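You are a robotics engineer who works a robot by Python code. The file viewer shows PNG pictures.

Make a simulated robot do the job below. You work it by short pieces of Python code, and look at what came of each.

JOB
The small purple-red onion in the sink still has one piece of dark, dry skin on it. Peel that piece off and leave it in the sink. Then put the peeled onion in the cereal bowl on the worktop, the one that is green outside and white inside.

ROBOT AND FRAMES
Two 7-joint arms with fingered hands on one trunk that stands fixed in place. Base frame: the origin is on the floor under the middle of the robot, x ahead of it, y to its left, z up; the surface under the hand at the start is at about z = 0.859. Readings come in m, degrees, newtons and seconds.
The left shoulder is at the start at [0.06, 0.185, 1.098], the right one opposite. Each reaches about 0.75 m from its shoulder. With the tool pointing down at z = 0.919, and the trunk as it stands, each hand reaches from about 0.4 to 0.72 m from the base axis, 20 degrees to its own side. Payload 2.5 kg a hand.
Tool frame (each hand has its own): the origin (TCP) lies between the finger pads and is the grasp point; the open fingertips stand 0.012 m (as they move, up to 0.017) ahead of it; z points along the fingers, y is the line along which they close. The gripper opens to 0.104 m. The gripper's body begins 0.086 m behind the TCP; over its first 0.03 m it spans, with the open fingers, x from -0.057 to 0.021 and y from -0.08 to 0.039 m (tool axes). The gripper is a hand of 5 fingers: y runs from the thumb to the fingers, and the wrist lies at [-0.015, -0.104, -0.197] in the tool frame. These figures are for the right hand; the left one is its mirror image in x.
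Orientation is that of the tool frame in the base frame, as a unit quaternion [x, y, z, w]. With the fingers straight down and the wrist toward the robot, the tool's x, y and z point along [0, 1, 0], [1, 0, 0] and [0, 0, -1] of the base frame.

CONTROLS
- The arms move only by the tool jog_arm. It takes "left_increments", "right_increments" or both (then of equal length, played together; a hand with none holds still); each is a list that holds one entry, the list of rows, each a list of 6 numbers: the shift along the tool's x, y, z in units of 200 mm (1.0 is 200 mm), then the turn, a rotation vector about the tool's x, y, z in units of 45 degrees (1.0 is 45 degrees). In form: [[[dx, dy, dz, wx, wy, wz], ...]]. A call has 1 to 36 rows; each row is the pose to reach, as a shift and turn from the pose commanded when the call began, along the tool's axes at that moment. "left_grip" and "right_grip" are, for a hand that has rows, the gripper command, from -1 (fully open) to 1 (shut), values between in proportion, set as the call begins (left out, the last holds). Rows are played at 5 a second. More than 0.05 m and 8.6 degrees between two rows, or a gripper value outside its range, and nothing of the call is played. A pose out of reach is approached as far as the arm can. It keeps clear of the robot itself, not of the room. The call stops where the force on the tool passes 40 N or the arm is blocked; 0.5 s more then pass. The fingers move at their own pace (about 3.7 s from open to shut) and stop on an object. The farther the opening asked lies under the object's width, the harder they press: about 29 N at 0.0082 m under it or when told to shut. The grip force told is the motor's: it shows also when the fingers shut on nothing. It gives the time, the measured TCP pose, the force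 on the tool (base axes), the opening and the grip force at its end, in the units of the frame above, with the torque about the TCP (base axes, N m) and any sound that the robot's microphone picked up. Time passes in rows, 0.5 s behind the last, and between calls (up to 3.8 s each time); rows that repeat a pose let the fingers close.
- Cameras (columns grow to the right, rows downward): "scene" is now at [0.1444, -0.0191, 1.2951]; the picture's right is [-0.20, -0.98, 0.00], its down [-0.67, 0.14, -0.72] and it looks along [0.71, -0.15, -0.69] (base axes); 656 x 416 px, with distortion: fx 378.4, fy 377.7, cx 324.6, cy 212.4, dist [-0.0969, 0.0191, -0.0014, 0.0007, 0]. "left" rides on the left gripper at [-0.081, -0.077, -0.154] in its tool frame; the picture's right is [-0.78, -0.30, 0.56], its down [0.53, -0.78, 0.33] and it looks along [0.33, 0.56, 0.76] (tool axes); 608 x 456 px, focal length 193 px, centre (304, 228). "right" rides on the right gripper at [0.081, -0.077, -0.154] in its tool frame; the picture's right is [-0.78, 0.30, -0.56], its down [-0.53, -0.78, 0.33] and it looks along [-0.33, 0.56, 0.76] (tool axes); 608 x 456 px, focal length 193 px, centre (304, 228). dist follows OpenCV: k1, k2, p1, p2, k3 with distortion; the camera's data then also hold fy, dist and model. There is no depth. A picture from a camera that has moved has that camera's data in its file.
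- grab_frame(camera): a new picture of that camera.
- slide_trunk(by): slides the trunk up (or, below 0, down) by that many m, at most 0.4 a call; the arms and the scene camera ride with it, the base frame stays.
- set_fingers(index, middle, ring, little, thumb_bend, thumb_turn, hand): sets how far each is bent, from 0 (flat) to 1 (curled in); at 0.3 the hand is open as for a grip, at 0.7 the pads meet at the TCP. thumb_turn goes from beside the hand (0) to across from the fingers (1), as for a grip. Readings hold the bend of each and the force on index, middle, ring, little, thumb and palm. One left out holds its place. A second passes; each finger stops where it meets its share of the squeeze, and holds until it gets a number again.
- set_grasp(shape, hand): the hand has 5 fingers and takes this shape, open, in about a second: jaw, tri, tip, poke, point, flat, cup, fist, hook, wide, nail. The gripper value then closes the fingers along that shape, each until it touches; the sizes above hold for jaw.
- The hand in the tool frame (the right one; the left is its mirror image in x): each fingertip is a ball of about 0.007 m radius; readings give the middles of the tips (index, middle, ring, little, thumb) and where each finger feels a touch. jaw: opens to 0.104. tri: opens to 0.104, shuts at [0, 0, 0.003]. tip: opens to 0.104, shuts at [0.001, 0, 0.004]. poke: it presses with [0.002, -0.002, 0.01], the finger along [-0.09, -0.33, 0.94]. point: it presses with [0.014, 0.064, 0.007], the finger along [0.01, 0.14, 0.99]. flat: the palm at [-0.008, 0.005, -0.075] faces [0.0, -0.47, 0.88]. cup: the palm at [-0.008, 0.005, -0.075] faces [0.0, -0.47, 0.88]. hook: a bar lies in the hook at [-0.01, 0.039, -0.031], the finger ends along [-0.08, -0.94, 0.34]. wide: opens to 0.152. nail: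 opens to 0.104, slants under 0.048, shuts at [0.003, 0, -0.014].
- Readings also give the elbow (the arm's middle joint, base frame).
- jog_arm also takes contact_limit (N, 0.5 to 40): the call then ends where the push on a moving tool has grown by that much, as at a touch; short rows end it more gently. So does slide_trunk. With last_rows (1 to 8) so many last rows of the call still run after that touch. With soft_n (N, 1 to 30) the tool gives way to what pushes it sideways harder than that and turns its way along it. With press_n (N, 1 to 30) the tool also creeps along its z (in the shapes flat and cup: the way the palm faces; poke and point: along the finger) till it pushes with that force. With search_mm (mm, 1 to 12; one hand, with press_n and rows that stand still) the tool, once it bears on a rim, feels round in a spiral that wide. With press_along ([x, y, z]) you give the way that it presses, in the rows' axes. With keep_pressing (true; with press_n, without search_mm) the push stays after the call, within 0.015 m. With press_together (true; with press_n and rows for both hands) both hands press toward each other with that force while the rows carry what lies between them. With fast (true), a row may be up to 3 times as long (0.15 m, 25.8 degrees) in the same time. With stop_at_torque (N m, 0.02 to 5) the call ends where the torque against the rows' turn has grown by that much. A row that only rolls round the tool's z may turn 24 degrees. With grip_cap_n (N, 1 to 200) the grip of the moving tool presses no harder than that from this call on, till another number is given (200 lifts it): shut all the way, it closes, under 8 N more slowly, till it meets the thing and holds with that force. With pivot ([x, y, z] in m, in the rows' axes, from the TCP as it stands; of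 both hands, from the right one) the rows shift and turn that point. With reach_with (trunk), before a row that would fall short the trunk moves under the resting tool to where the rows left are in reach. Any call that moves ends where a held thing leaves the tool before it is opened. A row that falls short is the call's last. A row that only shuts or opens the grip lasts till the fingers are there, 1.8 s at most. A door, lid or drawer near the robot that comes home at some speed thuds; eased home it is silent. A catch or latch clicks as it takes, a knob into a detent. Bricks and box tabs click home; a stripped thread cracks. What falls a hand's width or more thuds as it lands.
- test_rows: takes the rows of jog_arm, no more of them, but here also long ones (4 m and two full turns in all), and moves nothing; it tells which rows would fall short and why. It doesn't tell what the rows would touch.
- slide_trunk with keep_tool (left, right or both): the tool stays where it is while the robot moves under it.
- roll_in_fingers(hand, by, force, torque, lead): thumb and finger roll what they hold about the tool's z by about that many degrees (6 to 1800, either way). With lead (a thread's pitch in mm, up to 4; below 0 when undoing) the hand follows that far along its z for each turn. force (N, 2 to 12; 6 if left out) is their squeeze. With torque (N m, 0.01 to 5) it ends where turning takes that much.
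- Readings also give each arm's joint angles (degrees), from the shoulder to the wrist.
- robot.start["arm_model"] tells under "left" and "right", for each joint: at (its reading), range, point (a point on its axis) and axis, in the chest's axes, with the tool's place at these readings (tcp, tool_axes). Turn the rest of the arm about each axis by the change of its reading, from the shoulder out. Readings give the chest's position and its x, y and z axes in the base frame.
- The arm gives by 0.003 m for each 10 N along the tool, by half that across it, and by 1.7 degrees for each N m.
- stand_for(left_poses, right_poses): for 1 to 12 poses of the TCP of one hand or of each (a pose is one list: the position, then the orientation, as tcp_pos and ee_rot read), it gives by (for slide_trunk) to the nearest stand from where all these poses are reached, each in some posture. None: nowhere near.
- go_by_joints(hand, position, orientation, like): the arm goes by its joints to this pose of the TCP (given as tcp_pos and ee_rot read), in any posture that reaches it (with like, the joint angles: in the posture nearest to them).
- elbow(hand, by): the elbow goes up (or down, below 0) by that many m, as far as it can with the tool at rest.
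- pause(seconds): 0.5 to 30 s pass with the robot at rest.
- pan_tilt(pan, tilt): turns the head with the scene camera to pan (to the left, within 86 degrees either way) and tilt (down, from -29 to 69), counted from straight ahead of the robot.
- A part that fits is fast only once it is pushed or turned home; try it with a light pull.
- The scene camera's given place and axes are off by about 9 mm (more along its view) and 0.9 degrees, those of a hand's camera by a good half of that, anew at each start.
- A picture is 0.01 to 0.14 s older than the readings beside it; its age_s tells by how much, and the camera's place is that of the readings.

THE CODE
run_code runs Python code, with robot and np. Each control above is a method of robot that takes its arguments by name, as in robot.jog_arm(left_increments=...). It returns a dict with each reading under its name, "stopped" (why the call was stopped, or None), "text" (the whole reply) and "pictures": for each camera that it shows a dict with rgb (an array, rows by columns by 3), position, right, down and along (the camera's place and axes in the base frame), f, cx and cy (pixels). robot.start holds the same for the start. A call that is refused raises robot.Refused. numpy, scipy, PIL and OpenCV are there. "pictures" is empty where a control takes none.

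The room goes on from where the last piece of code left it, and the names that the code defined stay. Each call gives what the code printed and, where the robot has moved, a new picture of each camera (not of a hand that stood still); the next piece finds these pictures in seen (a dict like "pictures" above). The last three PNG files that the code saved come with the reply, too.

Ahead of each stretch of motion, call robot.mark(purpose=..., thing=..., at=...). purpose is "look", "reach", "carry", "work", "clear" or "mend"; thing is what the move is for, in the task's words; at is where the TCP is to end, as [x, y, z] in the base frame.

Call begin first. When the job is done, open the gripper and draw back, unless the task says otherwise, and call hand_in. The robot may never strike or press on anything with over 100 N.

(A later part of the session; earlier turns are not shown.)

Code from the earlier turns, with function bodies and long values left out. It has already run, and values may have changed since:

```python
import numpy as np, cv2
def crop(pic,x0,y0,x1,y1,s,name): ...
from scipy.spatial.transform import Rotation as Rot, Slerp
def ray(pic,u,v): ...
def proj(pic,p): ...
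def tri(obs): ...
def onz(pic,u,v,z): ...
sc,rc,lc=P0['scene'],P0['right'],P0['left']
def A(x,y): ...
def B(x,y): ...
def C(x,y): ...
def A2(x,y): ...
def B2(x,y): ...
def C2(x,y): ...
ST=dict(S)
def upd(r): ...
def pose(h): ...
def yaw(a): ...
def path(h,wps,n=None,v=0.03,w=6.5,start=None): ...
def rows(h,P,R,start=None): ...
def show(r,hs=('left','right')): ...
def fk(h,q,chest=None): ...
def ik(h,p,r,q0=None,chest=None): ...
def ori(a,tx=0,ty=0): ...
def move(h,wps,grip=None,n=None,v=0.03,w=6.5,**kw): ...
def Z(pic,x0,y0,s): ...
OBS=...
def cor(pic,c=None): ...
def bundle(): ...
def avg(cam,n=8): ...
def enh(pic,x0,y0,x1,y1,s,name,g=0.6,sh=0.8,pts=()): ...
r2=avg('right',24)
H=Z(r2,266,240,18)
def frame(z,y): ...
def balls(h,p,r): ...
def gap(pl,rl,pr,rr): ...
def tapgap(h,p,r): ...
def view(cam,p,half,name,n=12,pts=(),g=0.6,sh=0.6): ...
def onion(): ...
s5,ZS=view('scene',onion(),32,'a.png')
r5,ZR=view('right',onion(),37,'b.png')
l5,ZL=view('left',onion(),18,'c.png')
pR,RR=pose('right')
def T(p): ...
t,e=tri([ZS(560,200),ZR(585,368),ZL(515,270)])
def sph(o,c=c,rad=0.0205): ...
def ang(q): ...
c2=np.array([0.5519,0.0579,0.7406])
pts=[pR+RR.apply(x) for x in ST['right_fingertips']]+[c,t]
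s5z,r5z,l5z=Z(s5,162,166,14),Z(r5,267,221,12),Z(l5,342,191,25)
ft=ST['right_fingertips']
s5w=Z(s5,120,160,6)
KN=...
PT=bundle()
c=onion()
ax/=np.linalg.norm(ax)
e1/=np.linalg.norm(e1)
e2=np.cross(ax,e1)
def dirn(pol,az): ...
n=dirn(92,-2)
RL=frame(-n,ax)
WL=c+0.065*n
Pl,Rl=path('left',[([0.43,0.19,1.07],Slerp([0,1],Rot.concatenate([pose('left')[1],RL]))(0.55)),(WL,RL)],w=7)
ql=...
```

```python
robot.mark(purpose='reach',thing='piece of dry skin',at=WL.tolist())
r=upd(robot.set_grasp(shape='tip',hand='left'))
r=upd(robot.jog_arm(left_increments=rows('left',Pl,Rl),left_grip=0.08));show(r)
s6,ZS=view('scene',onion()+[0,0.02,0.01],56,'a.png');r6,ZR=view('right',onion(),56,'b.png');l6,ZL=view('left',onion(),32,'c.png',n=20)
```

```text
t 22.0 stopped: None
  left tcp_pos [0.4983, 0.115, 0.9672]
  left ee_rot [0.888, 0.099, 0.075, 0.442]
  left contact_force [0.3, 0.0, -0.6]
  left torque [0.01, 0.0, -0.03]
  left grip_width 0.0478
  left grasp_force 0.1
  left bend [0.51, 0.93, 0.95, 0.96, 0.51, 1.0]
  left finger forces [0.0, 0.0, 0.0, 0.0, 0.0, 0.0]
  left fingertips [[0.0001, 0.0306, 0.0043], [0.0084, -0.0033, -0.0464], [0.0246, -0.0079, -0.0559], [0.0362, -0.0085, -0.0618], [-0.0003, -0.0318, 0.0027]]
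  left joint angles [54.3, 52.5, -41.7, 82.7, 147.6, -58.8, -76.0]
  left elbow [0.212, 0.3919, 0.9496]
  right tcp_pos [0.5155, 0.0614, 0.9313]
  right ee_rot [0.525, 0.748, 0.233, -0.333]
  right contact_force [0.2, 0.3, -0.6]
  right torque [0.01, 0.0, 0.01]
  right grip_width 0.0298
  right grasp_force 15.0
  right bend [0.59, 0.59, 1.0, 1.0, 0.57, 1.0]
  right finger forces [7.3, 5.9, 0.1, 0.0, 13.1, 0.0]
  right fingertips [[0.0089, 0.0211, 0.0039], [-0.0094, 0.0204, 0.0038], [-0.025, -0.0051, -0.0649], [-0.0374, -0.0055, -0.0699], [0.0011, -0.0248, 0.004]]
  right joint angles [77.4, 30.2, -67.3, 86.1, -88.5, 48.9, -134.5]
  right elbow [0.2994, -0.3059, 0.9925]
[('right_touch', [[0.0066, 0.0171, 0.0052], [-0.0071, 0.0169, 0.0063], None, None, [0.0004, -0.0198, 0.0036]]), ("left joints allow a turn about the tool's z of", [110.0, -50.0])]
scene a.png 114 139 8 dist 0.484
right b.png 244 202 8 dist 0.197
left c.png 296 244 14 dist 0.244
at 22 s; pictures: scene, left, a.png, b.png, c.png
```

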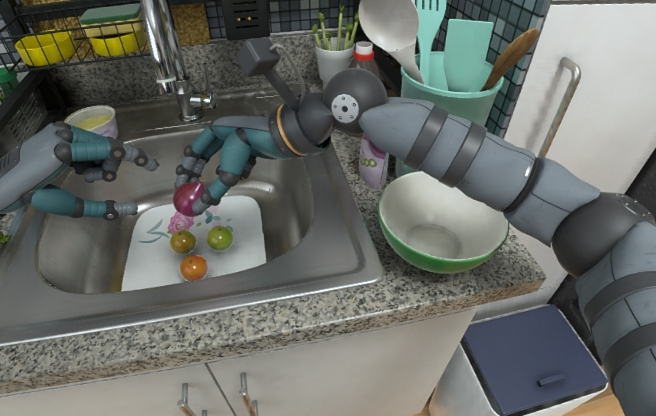

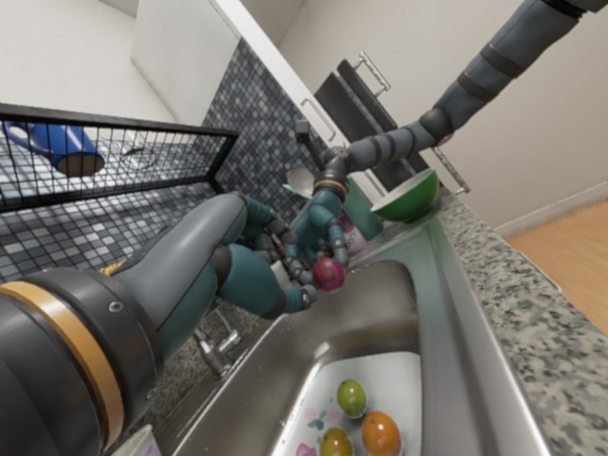

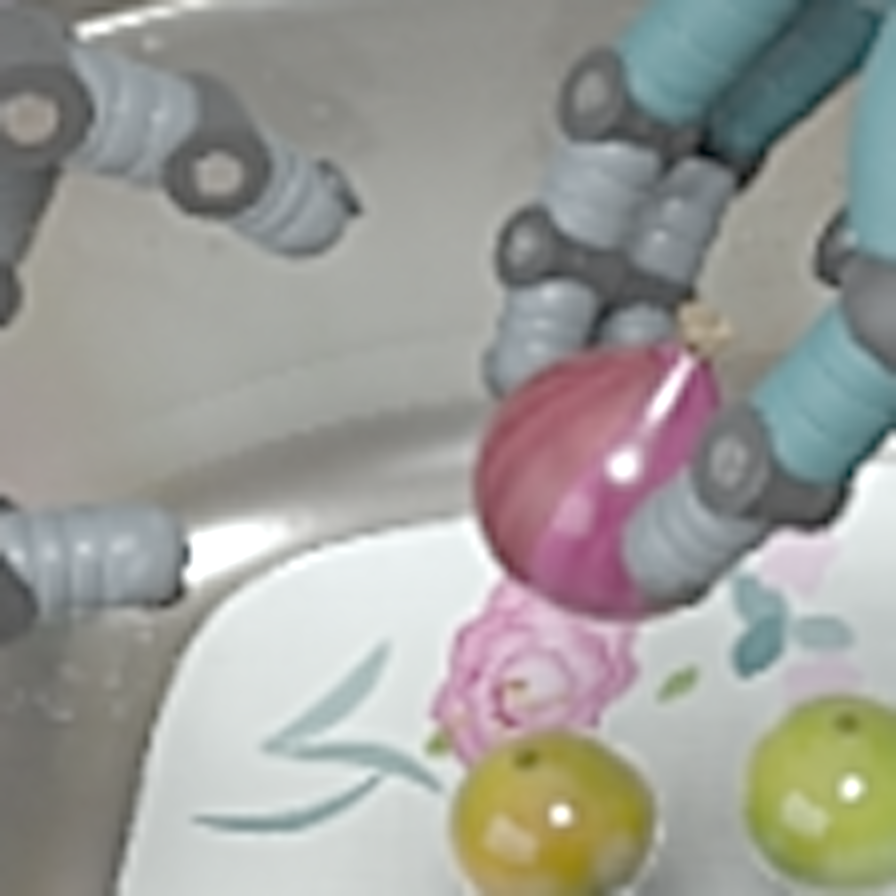

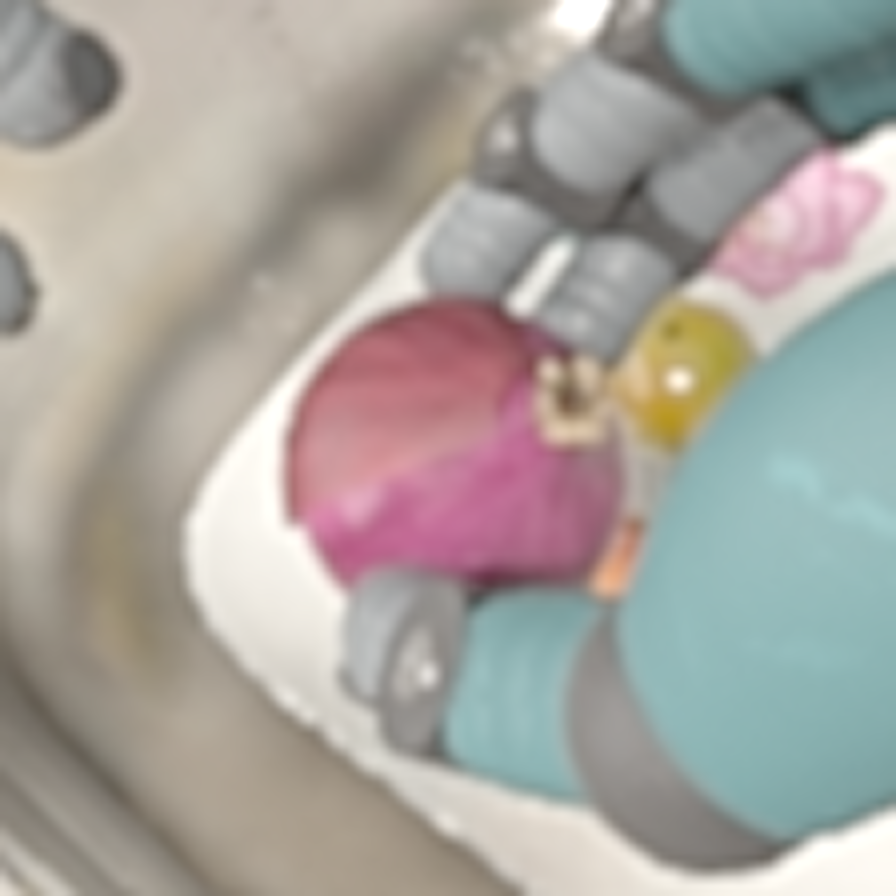

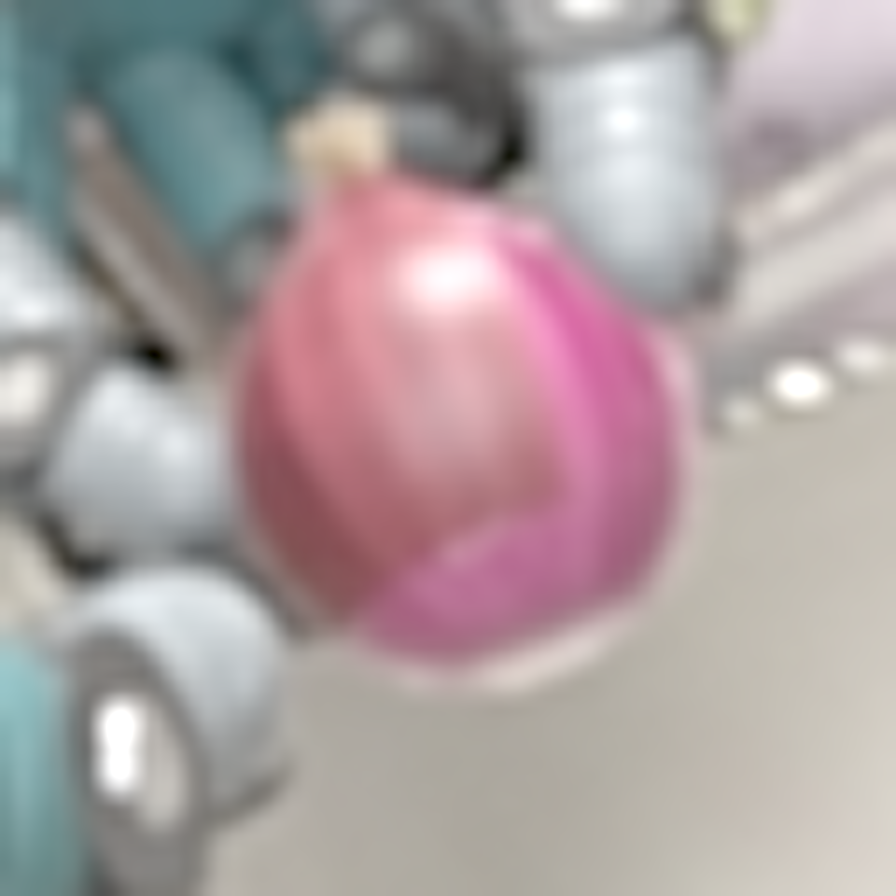

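```python
pR,RR=pose('right');pL,RLm=pose('left');fl=ST['left_fingertips'];ft=ST['right_fingertips']
s6z,r6z,l6z=Z(s6,114,139,8),Z(r6,244,202,8),Z(l6,296,244,14)
OBS['held6']=[s6z(606,484),r6z(453,462),l6z(458,442)];OBS['tuft6']=[s6z(706,326),r6z(573,400),l6z(340,142)]
OBS['lidx']=[s6z(305,208),r6z(52,82)];OBS['lth']=[s6z(140,556),l6z(180,675)]
KN+=[(s6z(305,208),pL+RLm.apply(fl[0])),(s6z(140,556),pL+RLm.apply(fl[4])),(l6z(180,675),pL+RLm.apply(fl[4])),(l6z(630,235),pR+RR.apply(ft[4]))]
PT=bundle();print(PT['held6'],T(PT['held6']),PT['tuft6'],T(PT['tuft6']));print(PT['lidx']-(pL+RLm.apply(fl[0])),PT['lth']-(pL+RLm.apply(fl[4])))
c=PT['held6'].copy();ax=PT['tuft6']-c;print(np.linalg.norm(ax));ax/=np.linalg.norm(ax);e1=RR.apply([1,0,0]);e1-=ax*(e1@ax);e1/=np.linalg.norm(e1);e2=np.cross(ax,e1)
def CZ(o):return (cor(o[0]),o[1],o[2])
for o in[l6z(565,505),l6z(475,545),l6z(410,580),l6z(355,625),l6z(555,400),l6z(520,310),l6z(540,650),s6z(532,572),s6z(580,470),r6z(298,525)]:print(o[0]['name'],ang(sph(CZ(o),c,0.0203)))
prof=[(0.0203*np.sin(a),0.0203*np.cos(a)) for a in np.radians([135,120,105,90,75,60,48])]+[(0.0105,0.0185),(0.006,0.023)]
pts=[c+h*ax+q*dirn(90,az) for q,h in prof for az in(-72,-15,43)]
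enh(s6,162,166,226,230,14,'a.png',pts=pts);enh(r6,267,221,341,295,12,'b.png',pts=pts);enh(l6,266,214,366,314,9,'c.png',pts=pts+[pL+RLm.apply(fl[0]),pL+RLm.apply(fl[4])])
```

```text
scene [6.9467 2.7703 2.6924] [-0.3058  0.1271  0.5928]
right [-1.8718  7.034   6.649 ] [-0.3445  0.395  -0.1523]
left [ 5.0466  1.2122 -6.9239] [ 0.0706 -0.0124  0.033 ]
rms 0.5338231059839812 [-0.3413  0.4921 -1.929   0.4038  2.3029 -0.6682  1.0958 -1.7011  1.1486 -0.9031  0.494  -0.3604  1.2899  0.1011 -1.5072  0.8712 -1.239  -0.5336 -0.6936
  0.6449  1.4335  0.9353]
[0.5121 0.0673 0.9251] [-0.0001 -0.0012  0.0091] [0.5163 0.0472 0.9498] [ 0.0046 -0.0041 -0.0225]
[ 0.0006 -0.0012  0.0001] [-0.0002 -0.0008 -0.0002]
0.032079232860179836
left (133, 46, np.float64(0.0203))
left (136, 13, np.float64(0.0203))
left (136, -13, np.float64(0.0203))
left (134, -49, np.float64(0.0203))
left (109, 47, np.float64(0.0203))
left (86, 46, np.float64(0.0203))
left (177, 28, np.float64(0.0203))
scene (114, 48, np.float64(0.0203))
scene (60, 43, np.float64(0.0203))
right (102, 48, np.float64(0.0203))
at 22 s; pictures: a.png, b.png, c.png
```

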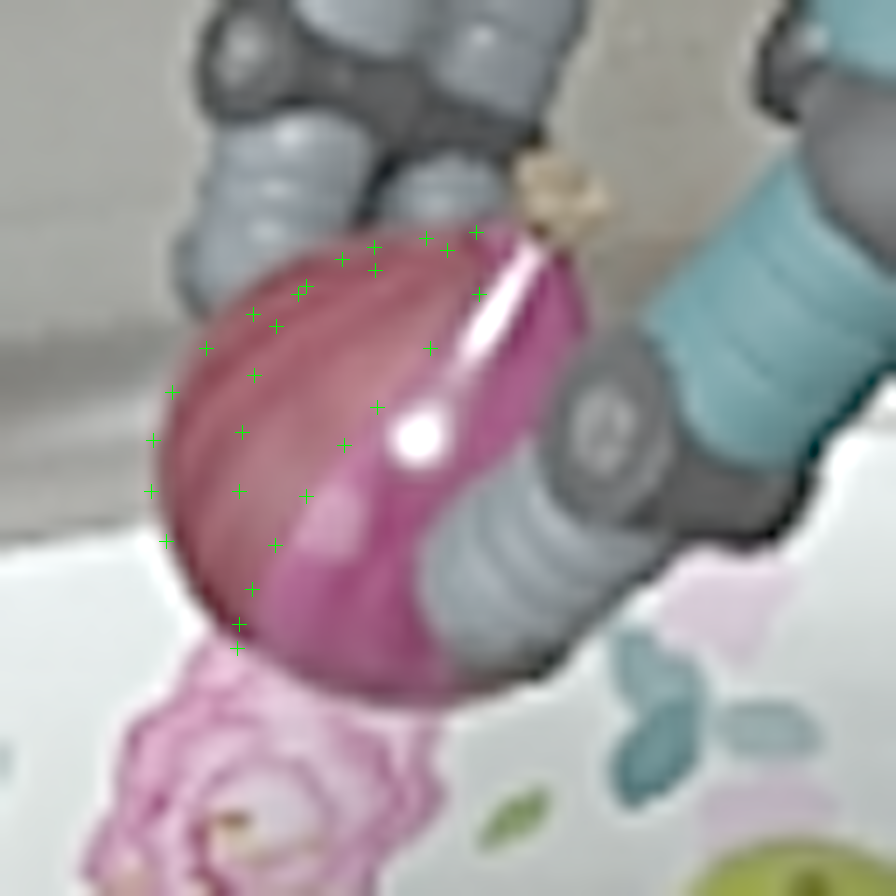

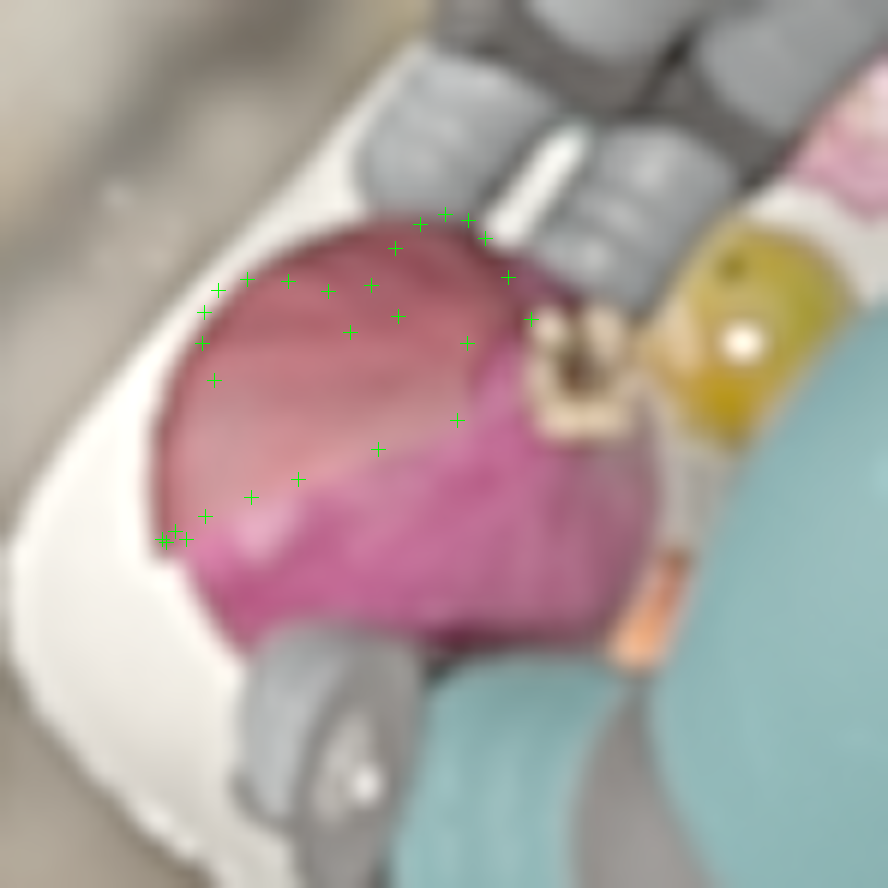

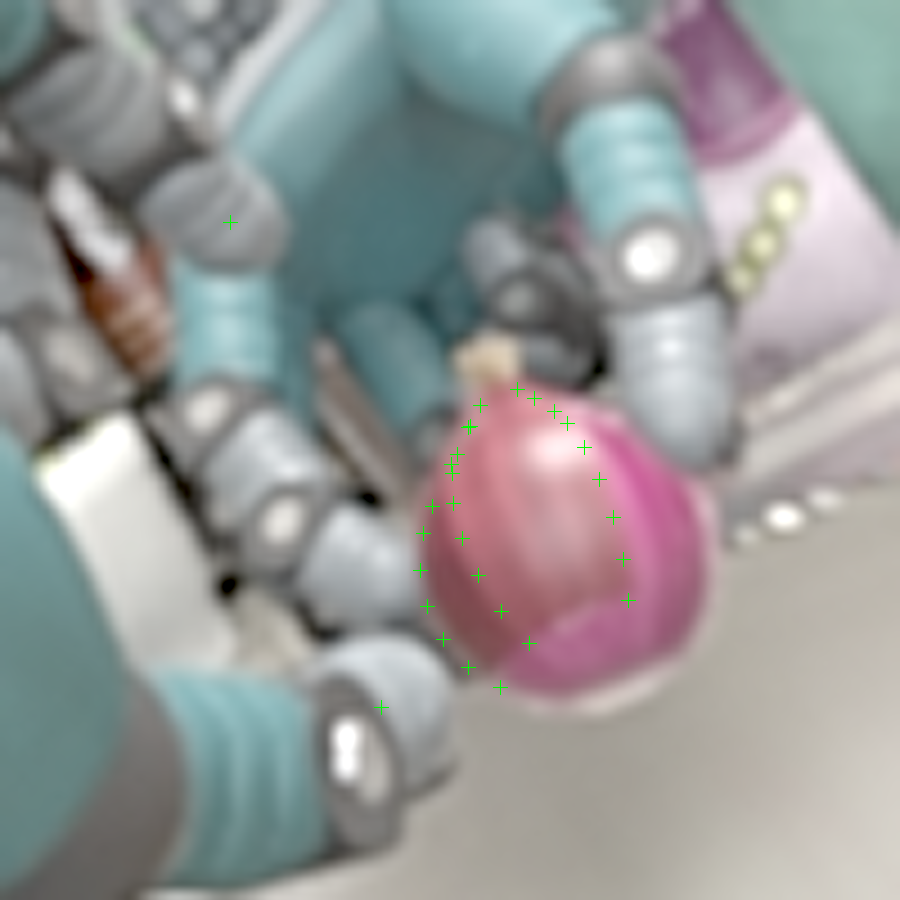

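```python
OC=T(c)
def seg(p,a,b):
    a,b=np.array(a),np.array(b);t=np.clip((p-a)@(b-a)/((b-a)@(b-a)),0,1);return np.linalg.norm(p-a-t*(b-a))
thIP=T(tri([CZ(s6z(730,462)),CZ(Z(l6,266,214,9)(650,255))])[0]);print('thumb IP face',thIP)
for a,b in(((128,-64),(66,43)),((130,-58),(60,40)),((126,-66),(72,44))):
    Av,Bv=dirn(*a),dirn(*b);n=(Av+Bv)/np.linalg.norm(Av+Bv);RL=frame(-n,Bv-Av);GL=c+n*(0.0128+0.0036)
    print(a,b,'sep',np.degrees(np.arccos(Av@Bv)),ang(n))
    for hw in(0.028,0.024):
        ti,tt=T(GL+RL.apply([0,hw,0.0043])),T(GL+RL.apply([0,-hw,0.003]))
        print('  idx',ti,round(seg(ti,ft[4],[0,-0.033,-0.016]),4),'th',tt,round(seg(tt,ft[0],[0.009,0.031,-0.008]),4))
    q,e_,_=ik('left',GL,RL);b_=fk('left',q)[2];print('  ',q.round(),e_,b_[3],b_[5],GL+RL.apply([-0.081,-0.077,-0.154]))
    P,R=path('left',[(GL+0.022*n,RL),(GL,RL)],v=0.012);print('  ',robot.test_rows(left_increments=rows('left',P,R))['text'][:300])
```

```text
thumb IP face [ 0.0087 -0.0342 -0.0172]
(128, -64) (66, 43) sep 117.44427424490378 (102, -5, np.float64(1.0))
  idx [ 0.0189 -0.023  -0.0006] 0.0183 th [0.0048 0.0235 0.0273] 0.0239
  idx [ 0.0178 -0.0196  0.0014] 0.0177 th [0.0059 0.0202 0.0253] 0.0217
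   [  71.   26.  -46.   38.  140. -104. -130.] 0.03412258914090307 [0.3006 0.2918 0.9676] [0.556  0.2948 0.9808] [0.4803 0.2678 0.9075]
   every row is in reach
left fingertips at the last pose, as now bent (base frame): [[0.488, 0.064, 0.947], [0.508, 0.121, 0.959], [0.52, 0.126, 0.972], [0.527, 0.13, 0.982], [0.533, 0.093, 0.914]]
(130, -58) (60, 40) sep 114.43893482806403 (98, -5, np.float64(1.0))
  idx [ 0.0185 -0.0215 -0.0039] 0.0187 th [0.0057 0.022  0.029 ] 0.0253
  idx [ 0.0175 -0.0184 -0.0016] 0.0184 th [0.0067 0.0189 0.0266] 0.0229
   [  70.   28.  -47.   42.  140.  -99. -121.] 0.026457668835281674 [0.2964 0.3    0.966 ] [0.5511 0.2938 0.988 ] [0.4697 0.2666 0.9213]
   every row is in reach
left fingertips at the last pose, as now bent (base frame): [[0.49, 0.061, 0.949], [0.509, 0.119, 0.962], [0.522, 0.124, 0.974], [0.53, 0.128, 0.984], [0.53, 0.094, 0.913]]
(126, -66) (72, 44) sep 116.41010040583288 (105, -4, np.float64(1.0))
  idx [ 0.0189 -0.024   0.0023] 0.0179 th [0.0042 0.0245 0.026 ] 0.0228
  idx [ 0.0178 -0.0206  0.004 ] 0.0172 th [0.0053 0.0211 0.0243] 0.0207
   [  71.   25.  -45.   35.  139. -106. -136.] 0.04079958733641805 [0.3029 0.2866 0.9676] [0.5584 0.2959 0.9739] [0.4884 0.2675 0.8956]
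   every row is in reach
left fingertips at the last pose, as now bent (base frame): [[0.486, 0.065, 0.945], [0.507, 0.123, 0.956], [0.518, 0.128, 0.97], [0.524, 0.132, 0.981], [0.534, 0.092, 0.914]]
at 22 s; pictures: scene
```

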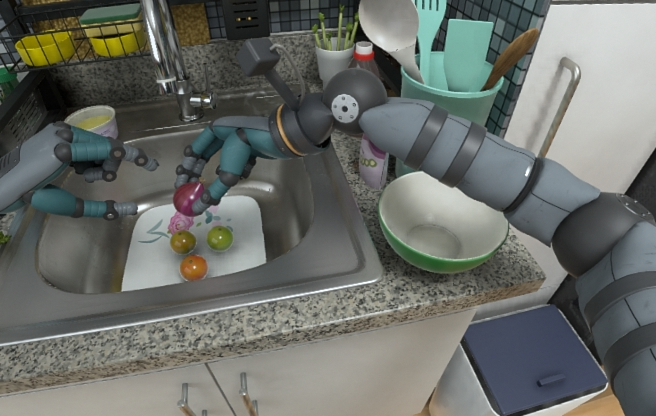

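```python
Av,Bv=dirn(130,-61),dirn(62,41);n=(Av+Bv)/np.linalg.norm(Av+Bv);RL=frame(-n,Bv-Av);GL=c+n*(0.0130+0.0036)
robot.mark(purpose='reach',thing='piece of dry skin',at=GL.tolist())
r=move('left',[(GL+0.018*n,RL),(GL,RL)],grip=0.19,v=0.007,w=7,contact_limit=3);show(r)
def look3(h=45,extra=()):
    pL,RLm=pose('left');fl=ST['left_fingertips'];pts=[pL+RLm.apply(fl[0]),pL+RLm.apply(fl[4]),onion()]+list(extra)
    return [view(k,onion(),h,f,pts=pts) for k,f in(('scene','a.png'),('right','b.png'),('left','c.png'))]
V=look3();pR,RR=pose('right');pL,RLm=pose('left');print('onion in left frame',RLm.inv().apply(onion()-pL))
```

```text
t 25.4 stopped: None
  left tcp_pos [0.5098, 0.0812, 0.9329]
  left ee_rot [0.825, -0.269, 0.255, 0.427]
  left contact_force [-0.6, -0.3, 0.4]
  left torque [-0.01, -0.01, -0.01]
  left grip_width 0.0399
  left grasp_force 0.0
  left bend [0.53, 0.93, 0.95, 0.96, 0.55, 1.0]
  left finger forces [0.1, 0.0, 0.0, 0.0, 0.1, 0.1]
  left fingertips [[0.0001, 0.0281, 0.0049], [0.0083, -0.0035, -0.0473], [0.0246, -0.0079, -0.0559], [0.0372, -0.008, -0.0626], [-0.0004, -0.0277, 0.0028]]
  left joint angles [67.3, 26.7, -39.0, 43.1, 134.6, -101.6, -122.0]
  left elbow [0.2925, 0.292, 0.9581]
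  right tcp_pos [0.5155, 0.061, 0.9312]
  right ee_rot [0.525, 0.748, 0.233, -0.333]
  right contact_force [0.2, 0.0, -0.4]
  right torque [0.02, -0.01, 0.0]
  right grip_width 0.0295
  right grasp_force 15.5
  right bend [0.59, 0.59, 1.0, 1.0, 0.57, 1.0]
  right finger forces [7.3, 6.1, 0.0, 0.1, 13.2, 0.0]
  right fingertips [[0.0089, 0.0211, 0.0039], [-0.0094, 0.0204, 0.0038], [-0.025, -0.0051, -0.0649], [-0.0374, -0.0055, -0.0699], [0.0011, -0.0248, 0.004]]
  right joint angles [77.2, 30.3, -67.4, 86.2, -88.6, 48.7, -134.5]
  right elbow [0.2994, -0.3059, 0.9925]
[('right_touch', [[0.0069, 0.0164, 0.0056], [-0.0068, 0.017, 0.0059], None, None, [-0.0002, -0.0194, 0.0035]]), ("left joints allow a turn about the tool's z of", [50.0, -100.0])]
scene a.png 144 155 10 dist 0.488
right b.png 254 213 10 dist 0.198
left c.png 261 219 10 dist 0.203
onion in left frame [-0.0002  0.001   0.0164]
at 25 s; pictures: scene, left, a.png, b.png, c.png
```

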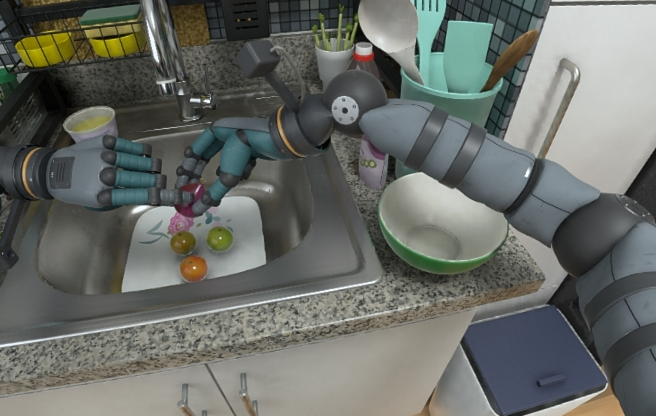

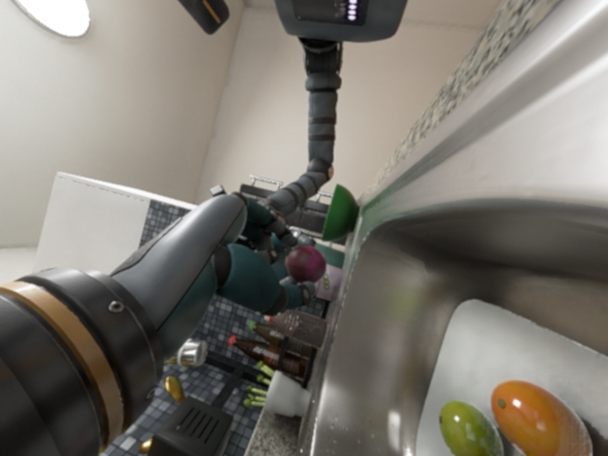

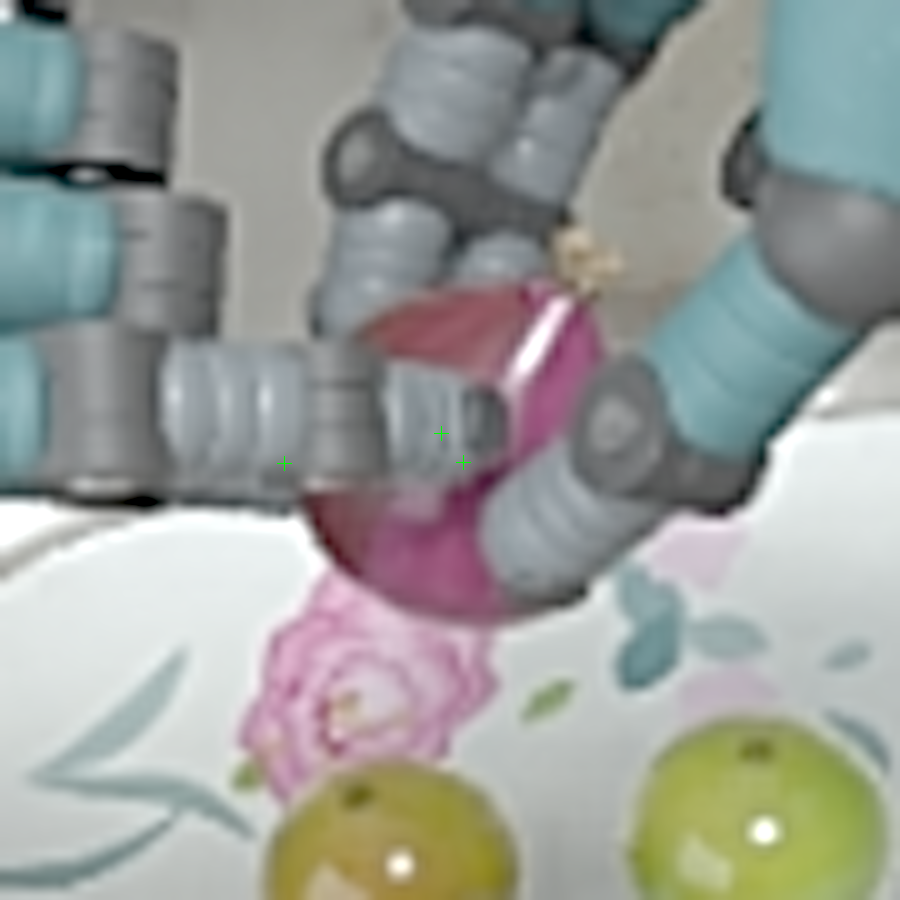

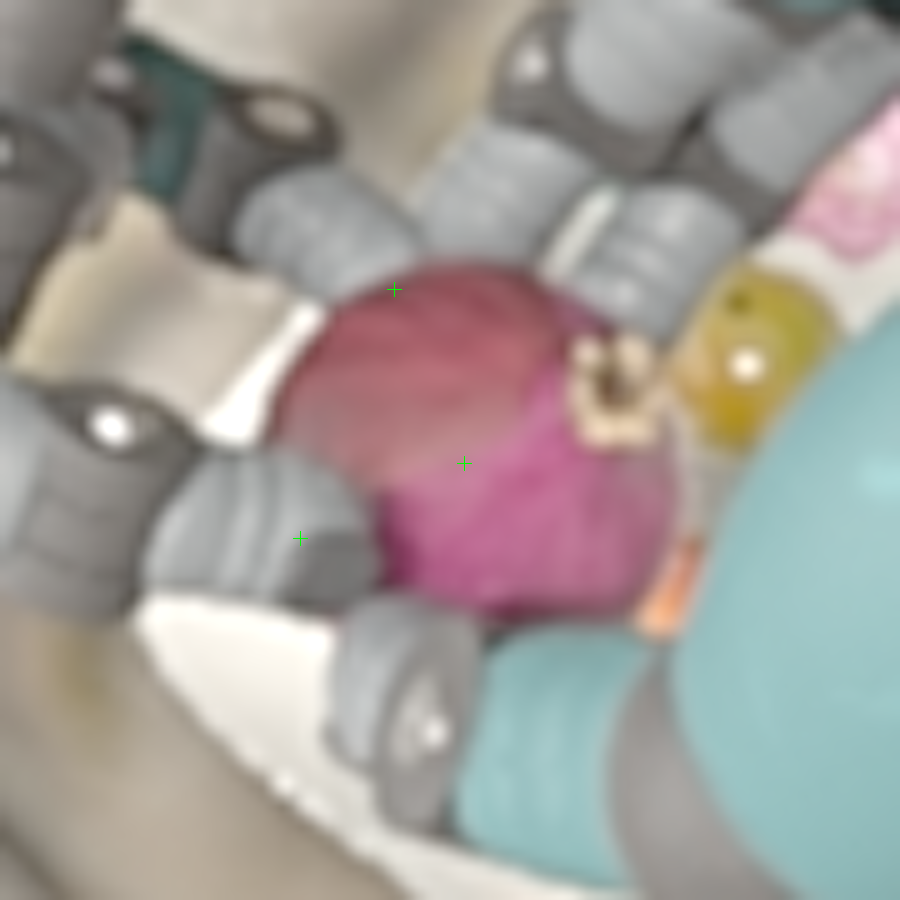

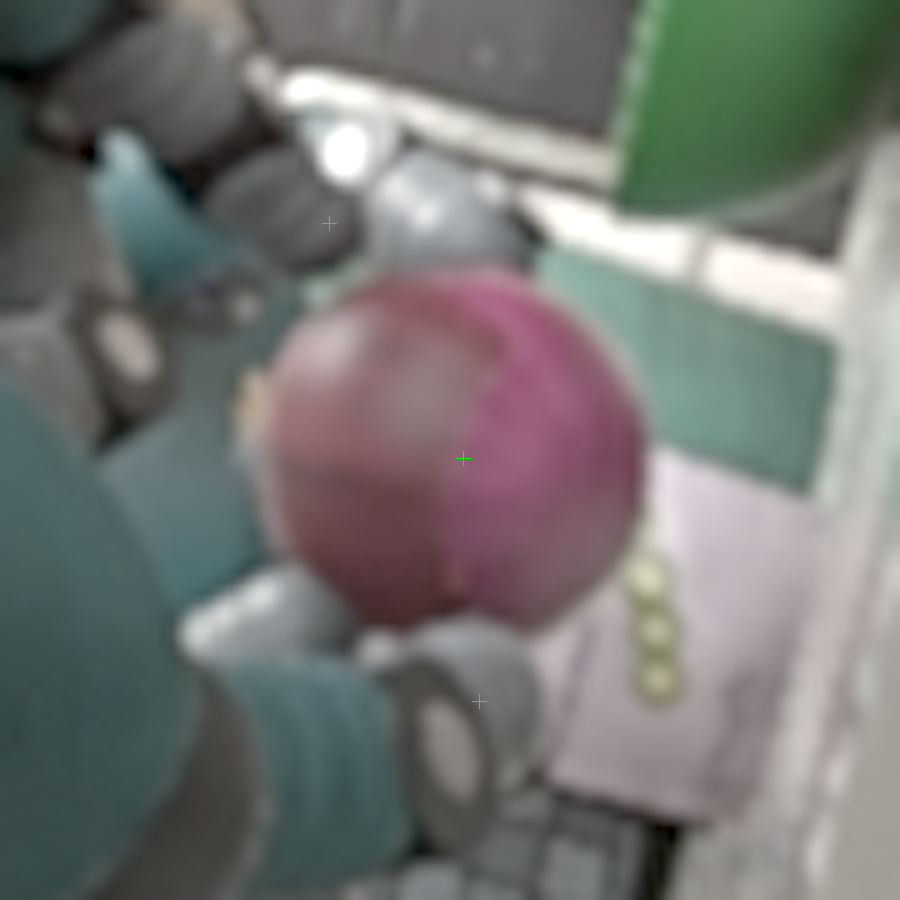

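```python
c=onion();ZL=V[2][1]
for o in[ZL(465,598),ZL(447,540),ZL(455,440),ZL(505,345),ZL(440,285)]:print(ang(sph(o,c,0.0203)))
for d in([0,0,0],[0.001,0.001,-0.0005]):
    print(d,ang(pL+RLm.apply(np.array(d)+[0,0.0235,0.0049])-c),ang(pL+RLm.apply(np.array(d)+[-0.0004,-0.0225,0.003])-c))
```

```text
(131, -64, np.float64(0.0203))
(132, -38, np.float64(0.0203))
(131, -1, np.float64(0.0203))
(127, 40, np.float64(0.0203))
(95, 48, np.float64(0.0203))
[0, 0, 0] (59, 46, np.float64(0.0253)) (131, -63, np.float64(0.0271))
[0.001, 0.001, -0.0005] (57, 44, np.float64(0.0264)) (128, -61, np.float64(0.0265))
at 25 s; pictures: none, as the robot has not moved
```

```python
robot.mark(purpose='reach',thing='piece of dry skin',at=GL.tolist())
d=np.array([0.0007,0.0008,-0.0003])/0.2
r=upd(robot.jog_arm(left_increments=[[list(d)+[0,0,0]]*5],left_grip=1,grip_cap_n=6));show(r)
V=look3();pR,RR=pose('right');pL,RLm=pose('left');c=onion();print('onion in left frame',RLm.inv().apply(c-pL))
for x in r.get('left_touch') or []:
    if x is not None:print('touch',ang(pL+RLm.apply(x)-c))
```

```text
t 26.8 stopped: None
  left tcp_pos [0.5104, 0.0821, 0.9345]
  left ee_rot [0.824, -0.27, 0.254, 0.429]
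  left contact_force [-0.6, 0.7, 0.1]
  left torque [0.01, 0.01, 0.01]
  left grip_width 0.0282
  left grasp_force 5.0
  left bend [0.57, 0.97, 0.99, 1.0, 0.6, 1.0]
  left finger forces [4.2, 0.0, 0.0, 0.1, 3.9, 0.0]
  left fingertips [[0.0002, 0.0232, 0.0039], [0.0079, -0.0025, -0.0543], [0.025, -0.0072, -0.0609], [0.0356, -0.0075, -0.0669], [-0.0001, -0.0219, 0.0034]]
  left joint angles [67.3, 26.7, -39.0, 43.2, 134.7, -101.5, -121.9]
  left elbow [0.2925, 0.292, 0.9581]
  right tcp_pos [0.5146, 0.0607, 0.9303]
  right ee_rot [0.525, 0.748, 0.233, -0.333]
  right contact_force [0.9, -0.6, -1.0]
  right torque [-0.02, -0.03, 0.01]
  right grip_width 0.0295
  right grasp_force 15.0
  right bend [0.59, 0.59, 1.0, 1.0, 0.57, 1.0]
  right finger forces [7.2, 6.3, 0.1, 0.0, 13.1, 0.0]
  right fingertips [[0.0089, 0.0211, 0.0039], [-0.0094, 0.0204, 0.0038], [-0.025, -0.0051, -0.0649], [-0.0374, -0.0055, -0.0699], [0.0011, -0.0248, 0.004]]
  right joint angles [77.2, 30.3, -67.4, 86.2, -88.6, 48.7, -134.5]
  right elbow [0.2994, -0.3059, 0.9925]
[('left_mean force', [-0.12, 0.23, 0.43]), ('left_touch', [[-0.0013, 0.018, 0.0074], None, None, None, [-0.0002, -0.0157, 0.0055]]), ('right_mean force', [0.06, -0.48, -0.45]), ('right_touch', [[0.0074, 0.0172, 0.0053], [-0.0065, 0.017, 0.006], None, None, [-0.0006, -0.0202, 0.0041]]), ("left joints allow a turn about the tool's z of", [50.0, -100.0])]
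scene a.png 145 156 10 dist 0.488
right b.png 254 214 10 dist 0.199
left c.png 264 219 10 dist 0.202
onion in left frame [-0.0026  0.0011  0.0184]
touch (60, 37, np.float64(0.0202))
touch (122, -56, np.float64(0.0213))
at 27 s; pictures: scene, left, a.png, b.png, c.png
```

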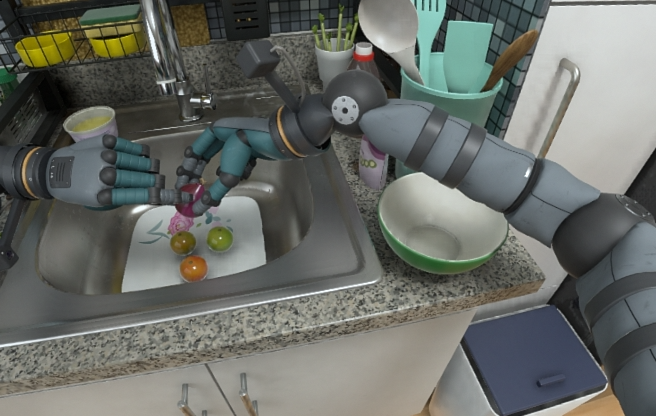

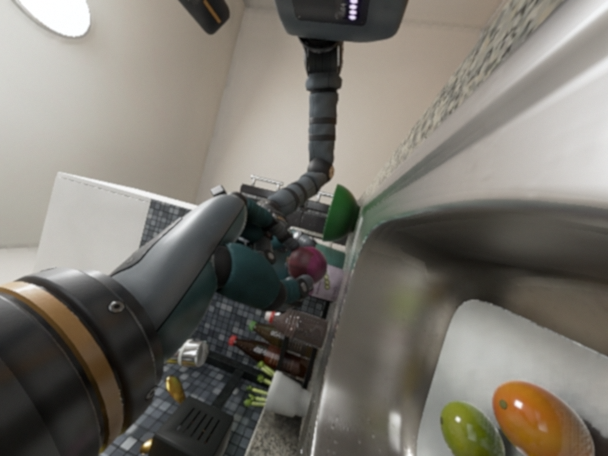

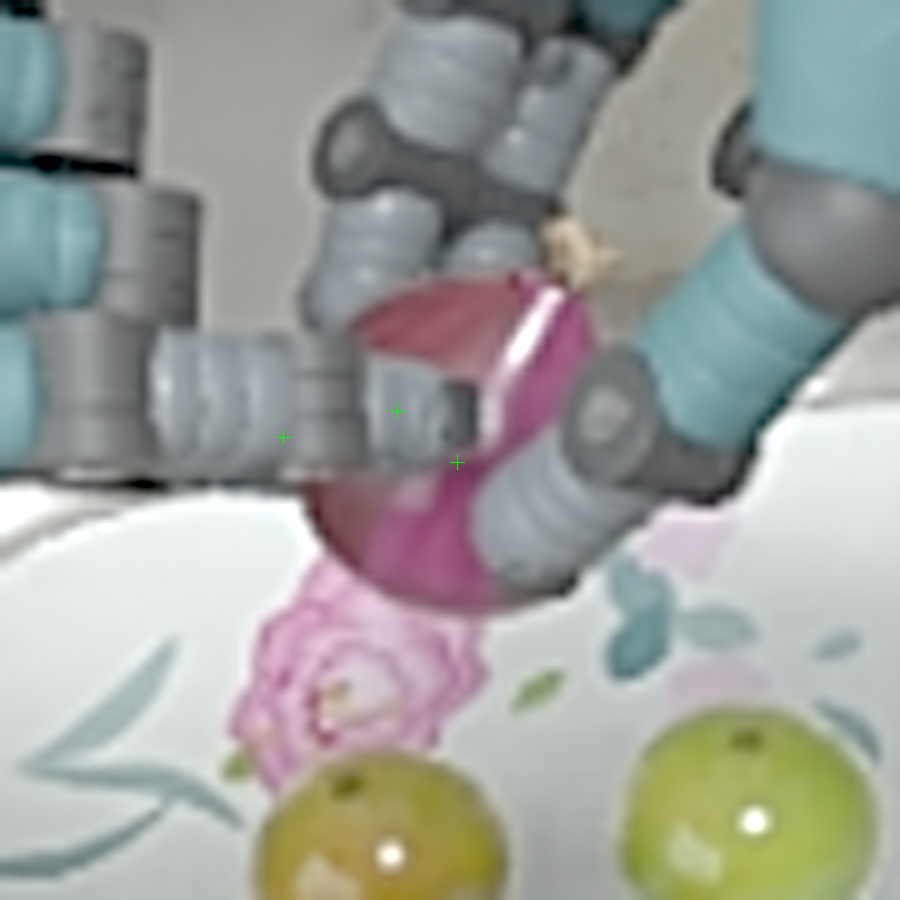

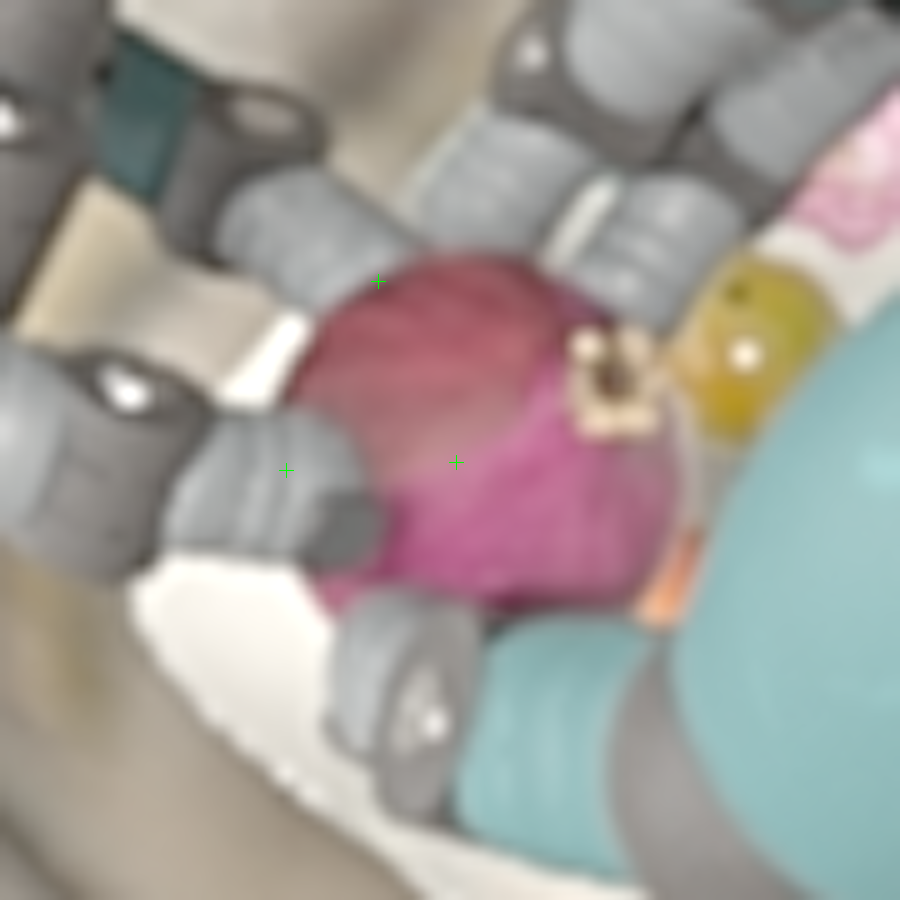

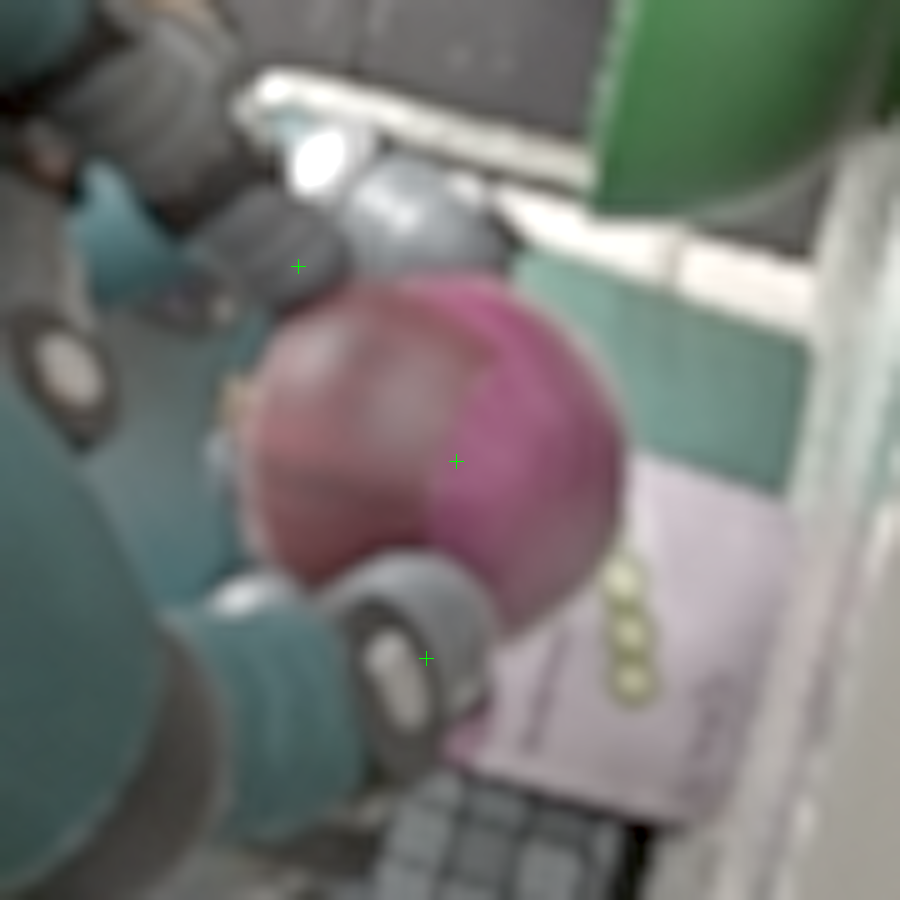

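```python
dv=dirn(95,10)
robot.mark(purpose='work',thing='piece of dry skin',at=(pL+dv*0.012).tolist())
ss=[0,0.0005,0.0015,0.003,0.005,0.0075,0.010,0.012]
r=upd(robot.jog_arm(left_increments=[[list(RLm.inv().apply(dv*s)/0.2)+[0,0,0] for s in ss]],right_increments=[[[0]*6 for s in ss]],grip_cap_n=6));show(r)
V=look3()
```

```text
t 28.6 stopped: stopped in row 8 (left hand): the held thing left the tool; the commanded pose is now the measured one
  left tcp_pos [0.5041, 0.0893, 0.9397]
  left ee_rot [0.824, -0.27, 0.254, 0.428]
  left contact_force [0.3, 0.4, -0.1]
  left torque [0.0, 0.0, -0.02]
  left grip_width 0.0201
  left grasp_force 6.2
  left bend [0.67, 0.99, 1.0, 1.0, 0.64, 1.0]
  left finger forces [0.0, 0.0, 0.0, 0.0, 0.1, 0.0]
  left fingertips [[-0.0009, 0.0121, 0.0017], [0.0083, -0.0034, -0.0566], [0.0246, -0.0047, -0.0625], [0.0363, -0.0054, -0.0688], [-0.0013, -0.0107, 0.0004]]
  left joint angles [66.7, 28.4, -38.0, 45.9, 135.3, -101.5, -120.2]
  left elbow [0.2887, 0.3031, 0.958]
  right tcp_pos [0.5145, 0.0611, 0.9305]
  right ee_rot [0.525, 0.748, 0.233, -0.333]
  right contact_force [0.0, 0.2, 0.3]
  right torque [0.01, -0.01, 0.0]
  right grip_width 0.0318
  right grasp_force 3.6
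  right bend [0.58, 0.59, 1.0, 1.0, 0.57, 1.0]
  right finger forces [2.9, 2.0, 0.1, 0.0, 4.7, 0.0]
  right fingertips [[0.0095, 0.0215, 0.0041], [-0.0087, 0.0217, 0.0036], [-0.025, -0.0051, -0.0649], [-0.0374, -0.0055, -0.0699], [0.0013, -0.0262, 0.0034]]
  right joint angles [77.2, 30.3, -67.4, 86.2, -88.6, 48.7, -134.5]
  right elbow [0.2994, -0.3059, 0.9925]
[('right_touch', [[0.0068, 0.0171, 0.0045], [-0.0064, 0.0167, 0.0066], None, None, [-0.0001, -0.0201, 0.0039]]), ("left joints allow a turn about the tool's z of", [50.0, -100.0]), ("right joints allow a turn about the tool's z of", [100.0, -20.0]), ('stopped in row 8 (left hand)', 'the held thing left the tool; the commanded pose is now the measured one')]
scene a.png 144 156 10 dist 0.487
right b.png 253 214 10 dist 0.199
left c.png 269 223 10 dist 0.212
at 29 s; pictures: scene, right, left, a.png, b.png, c.png
```

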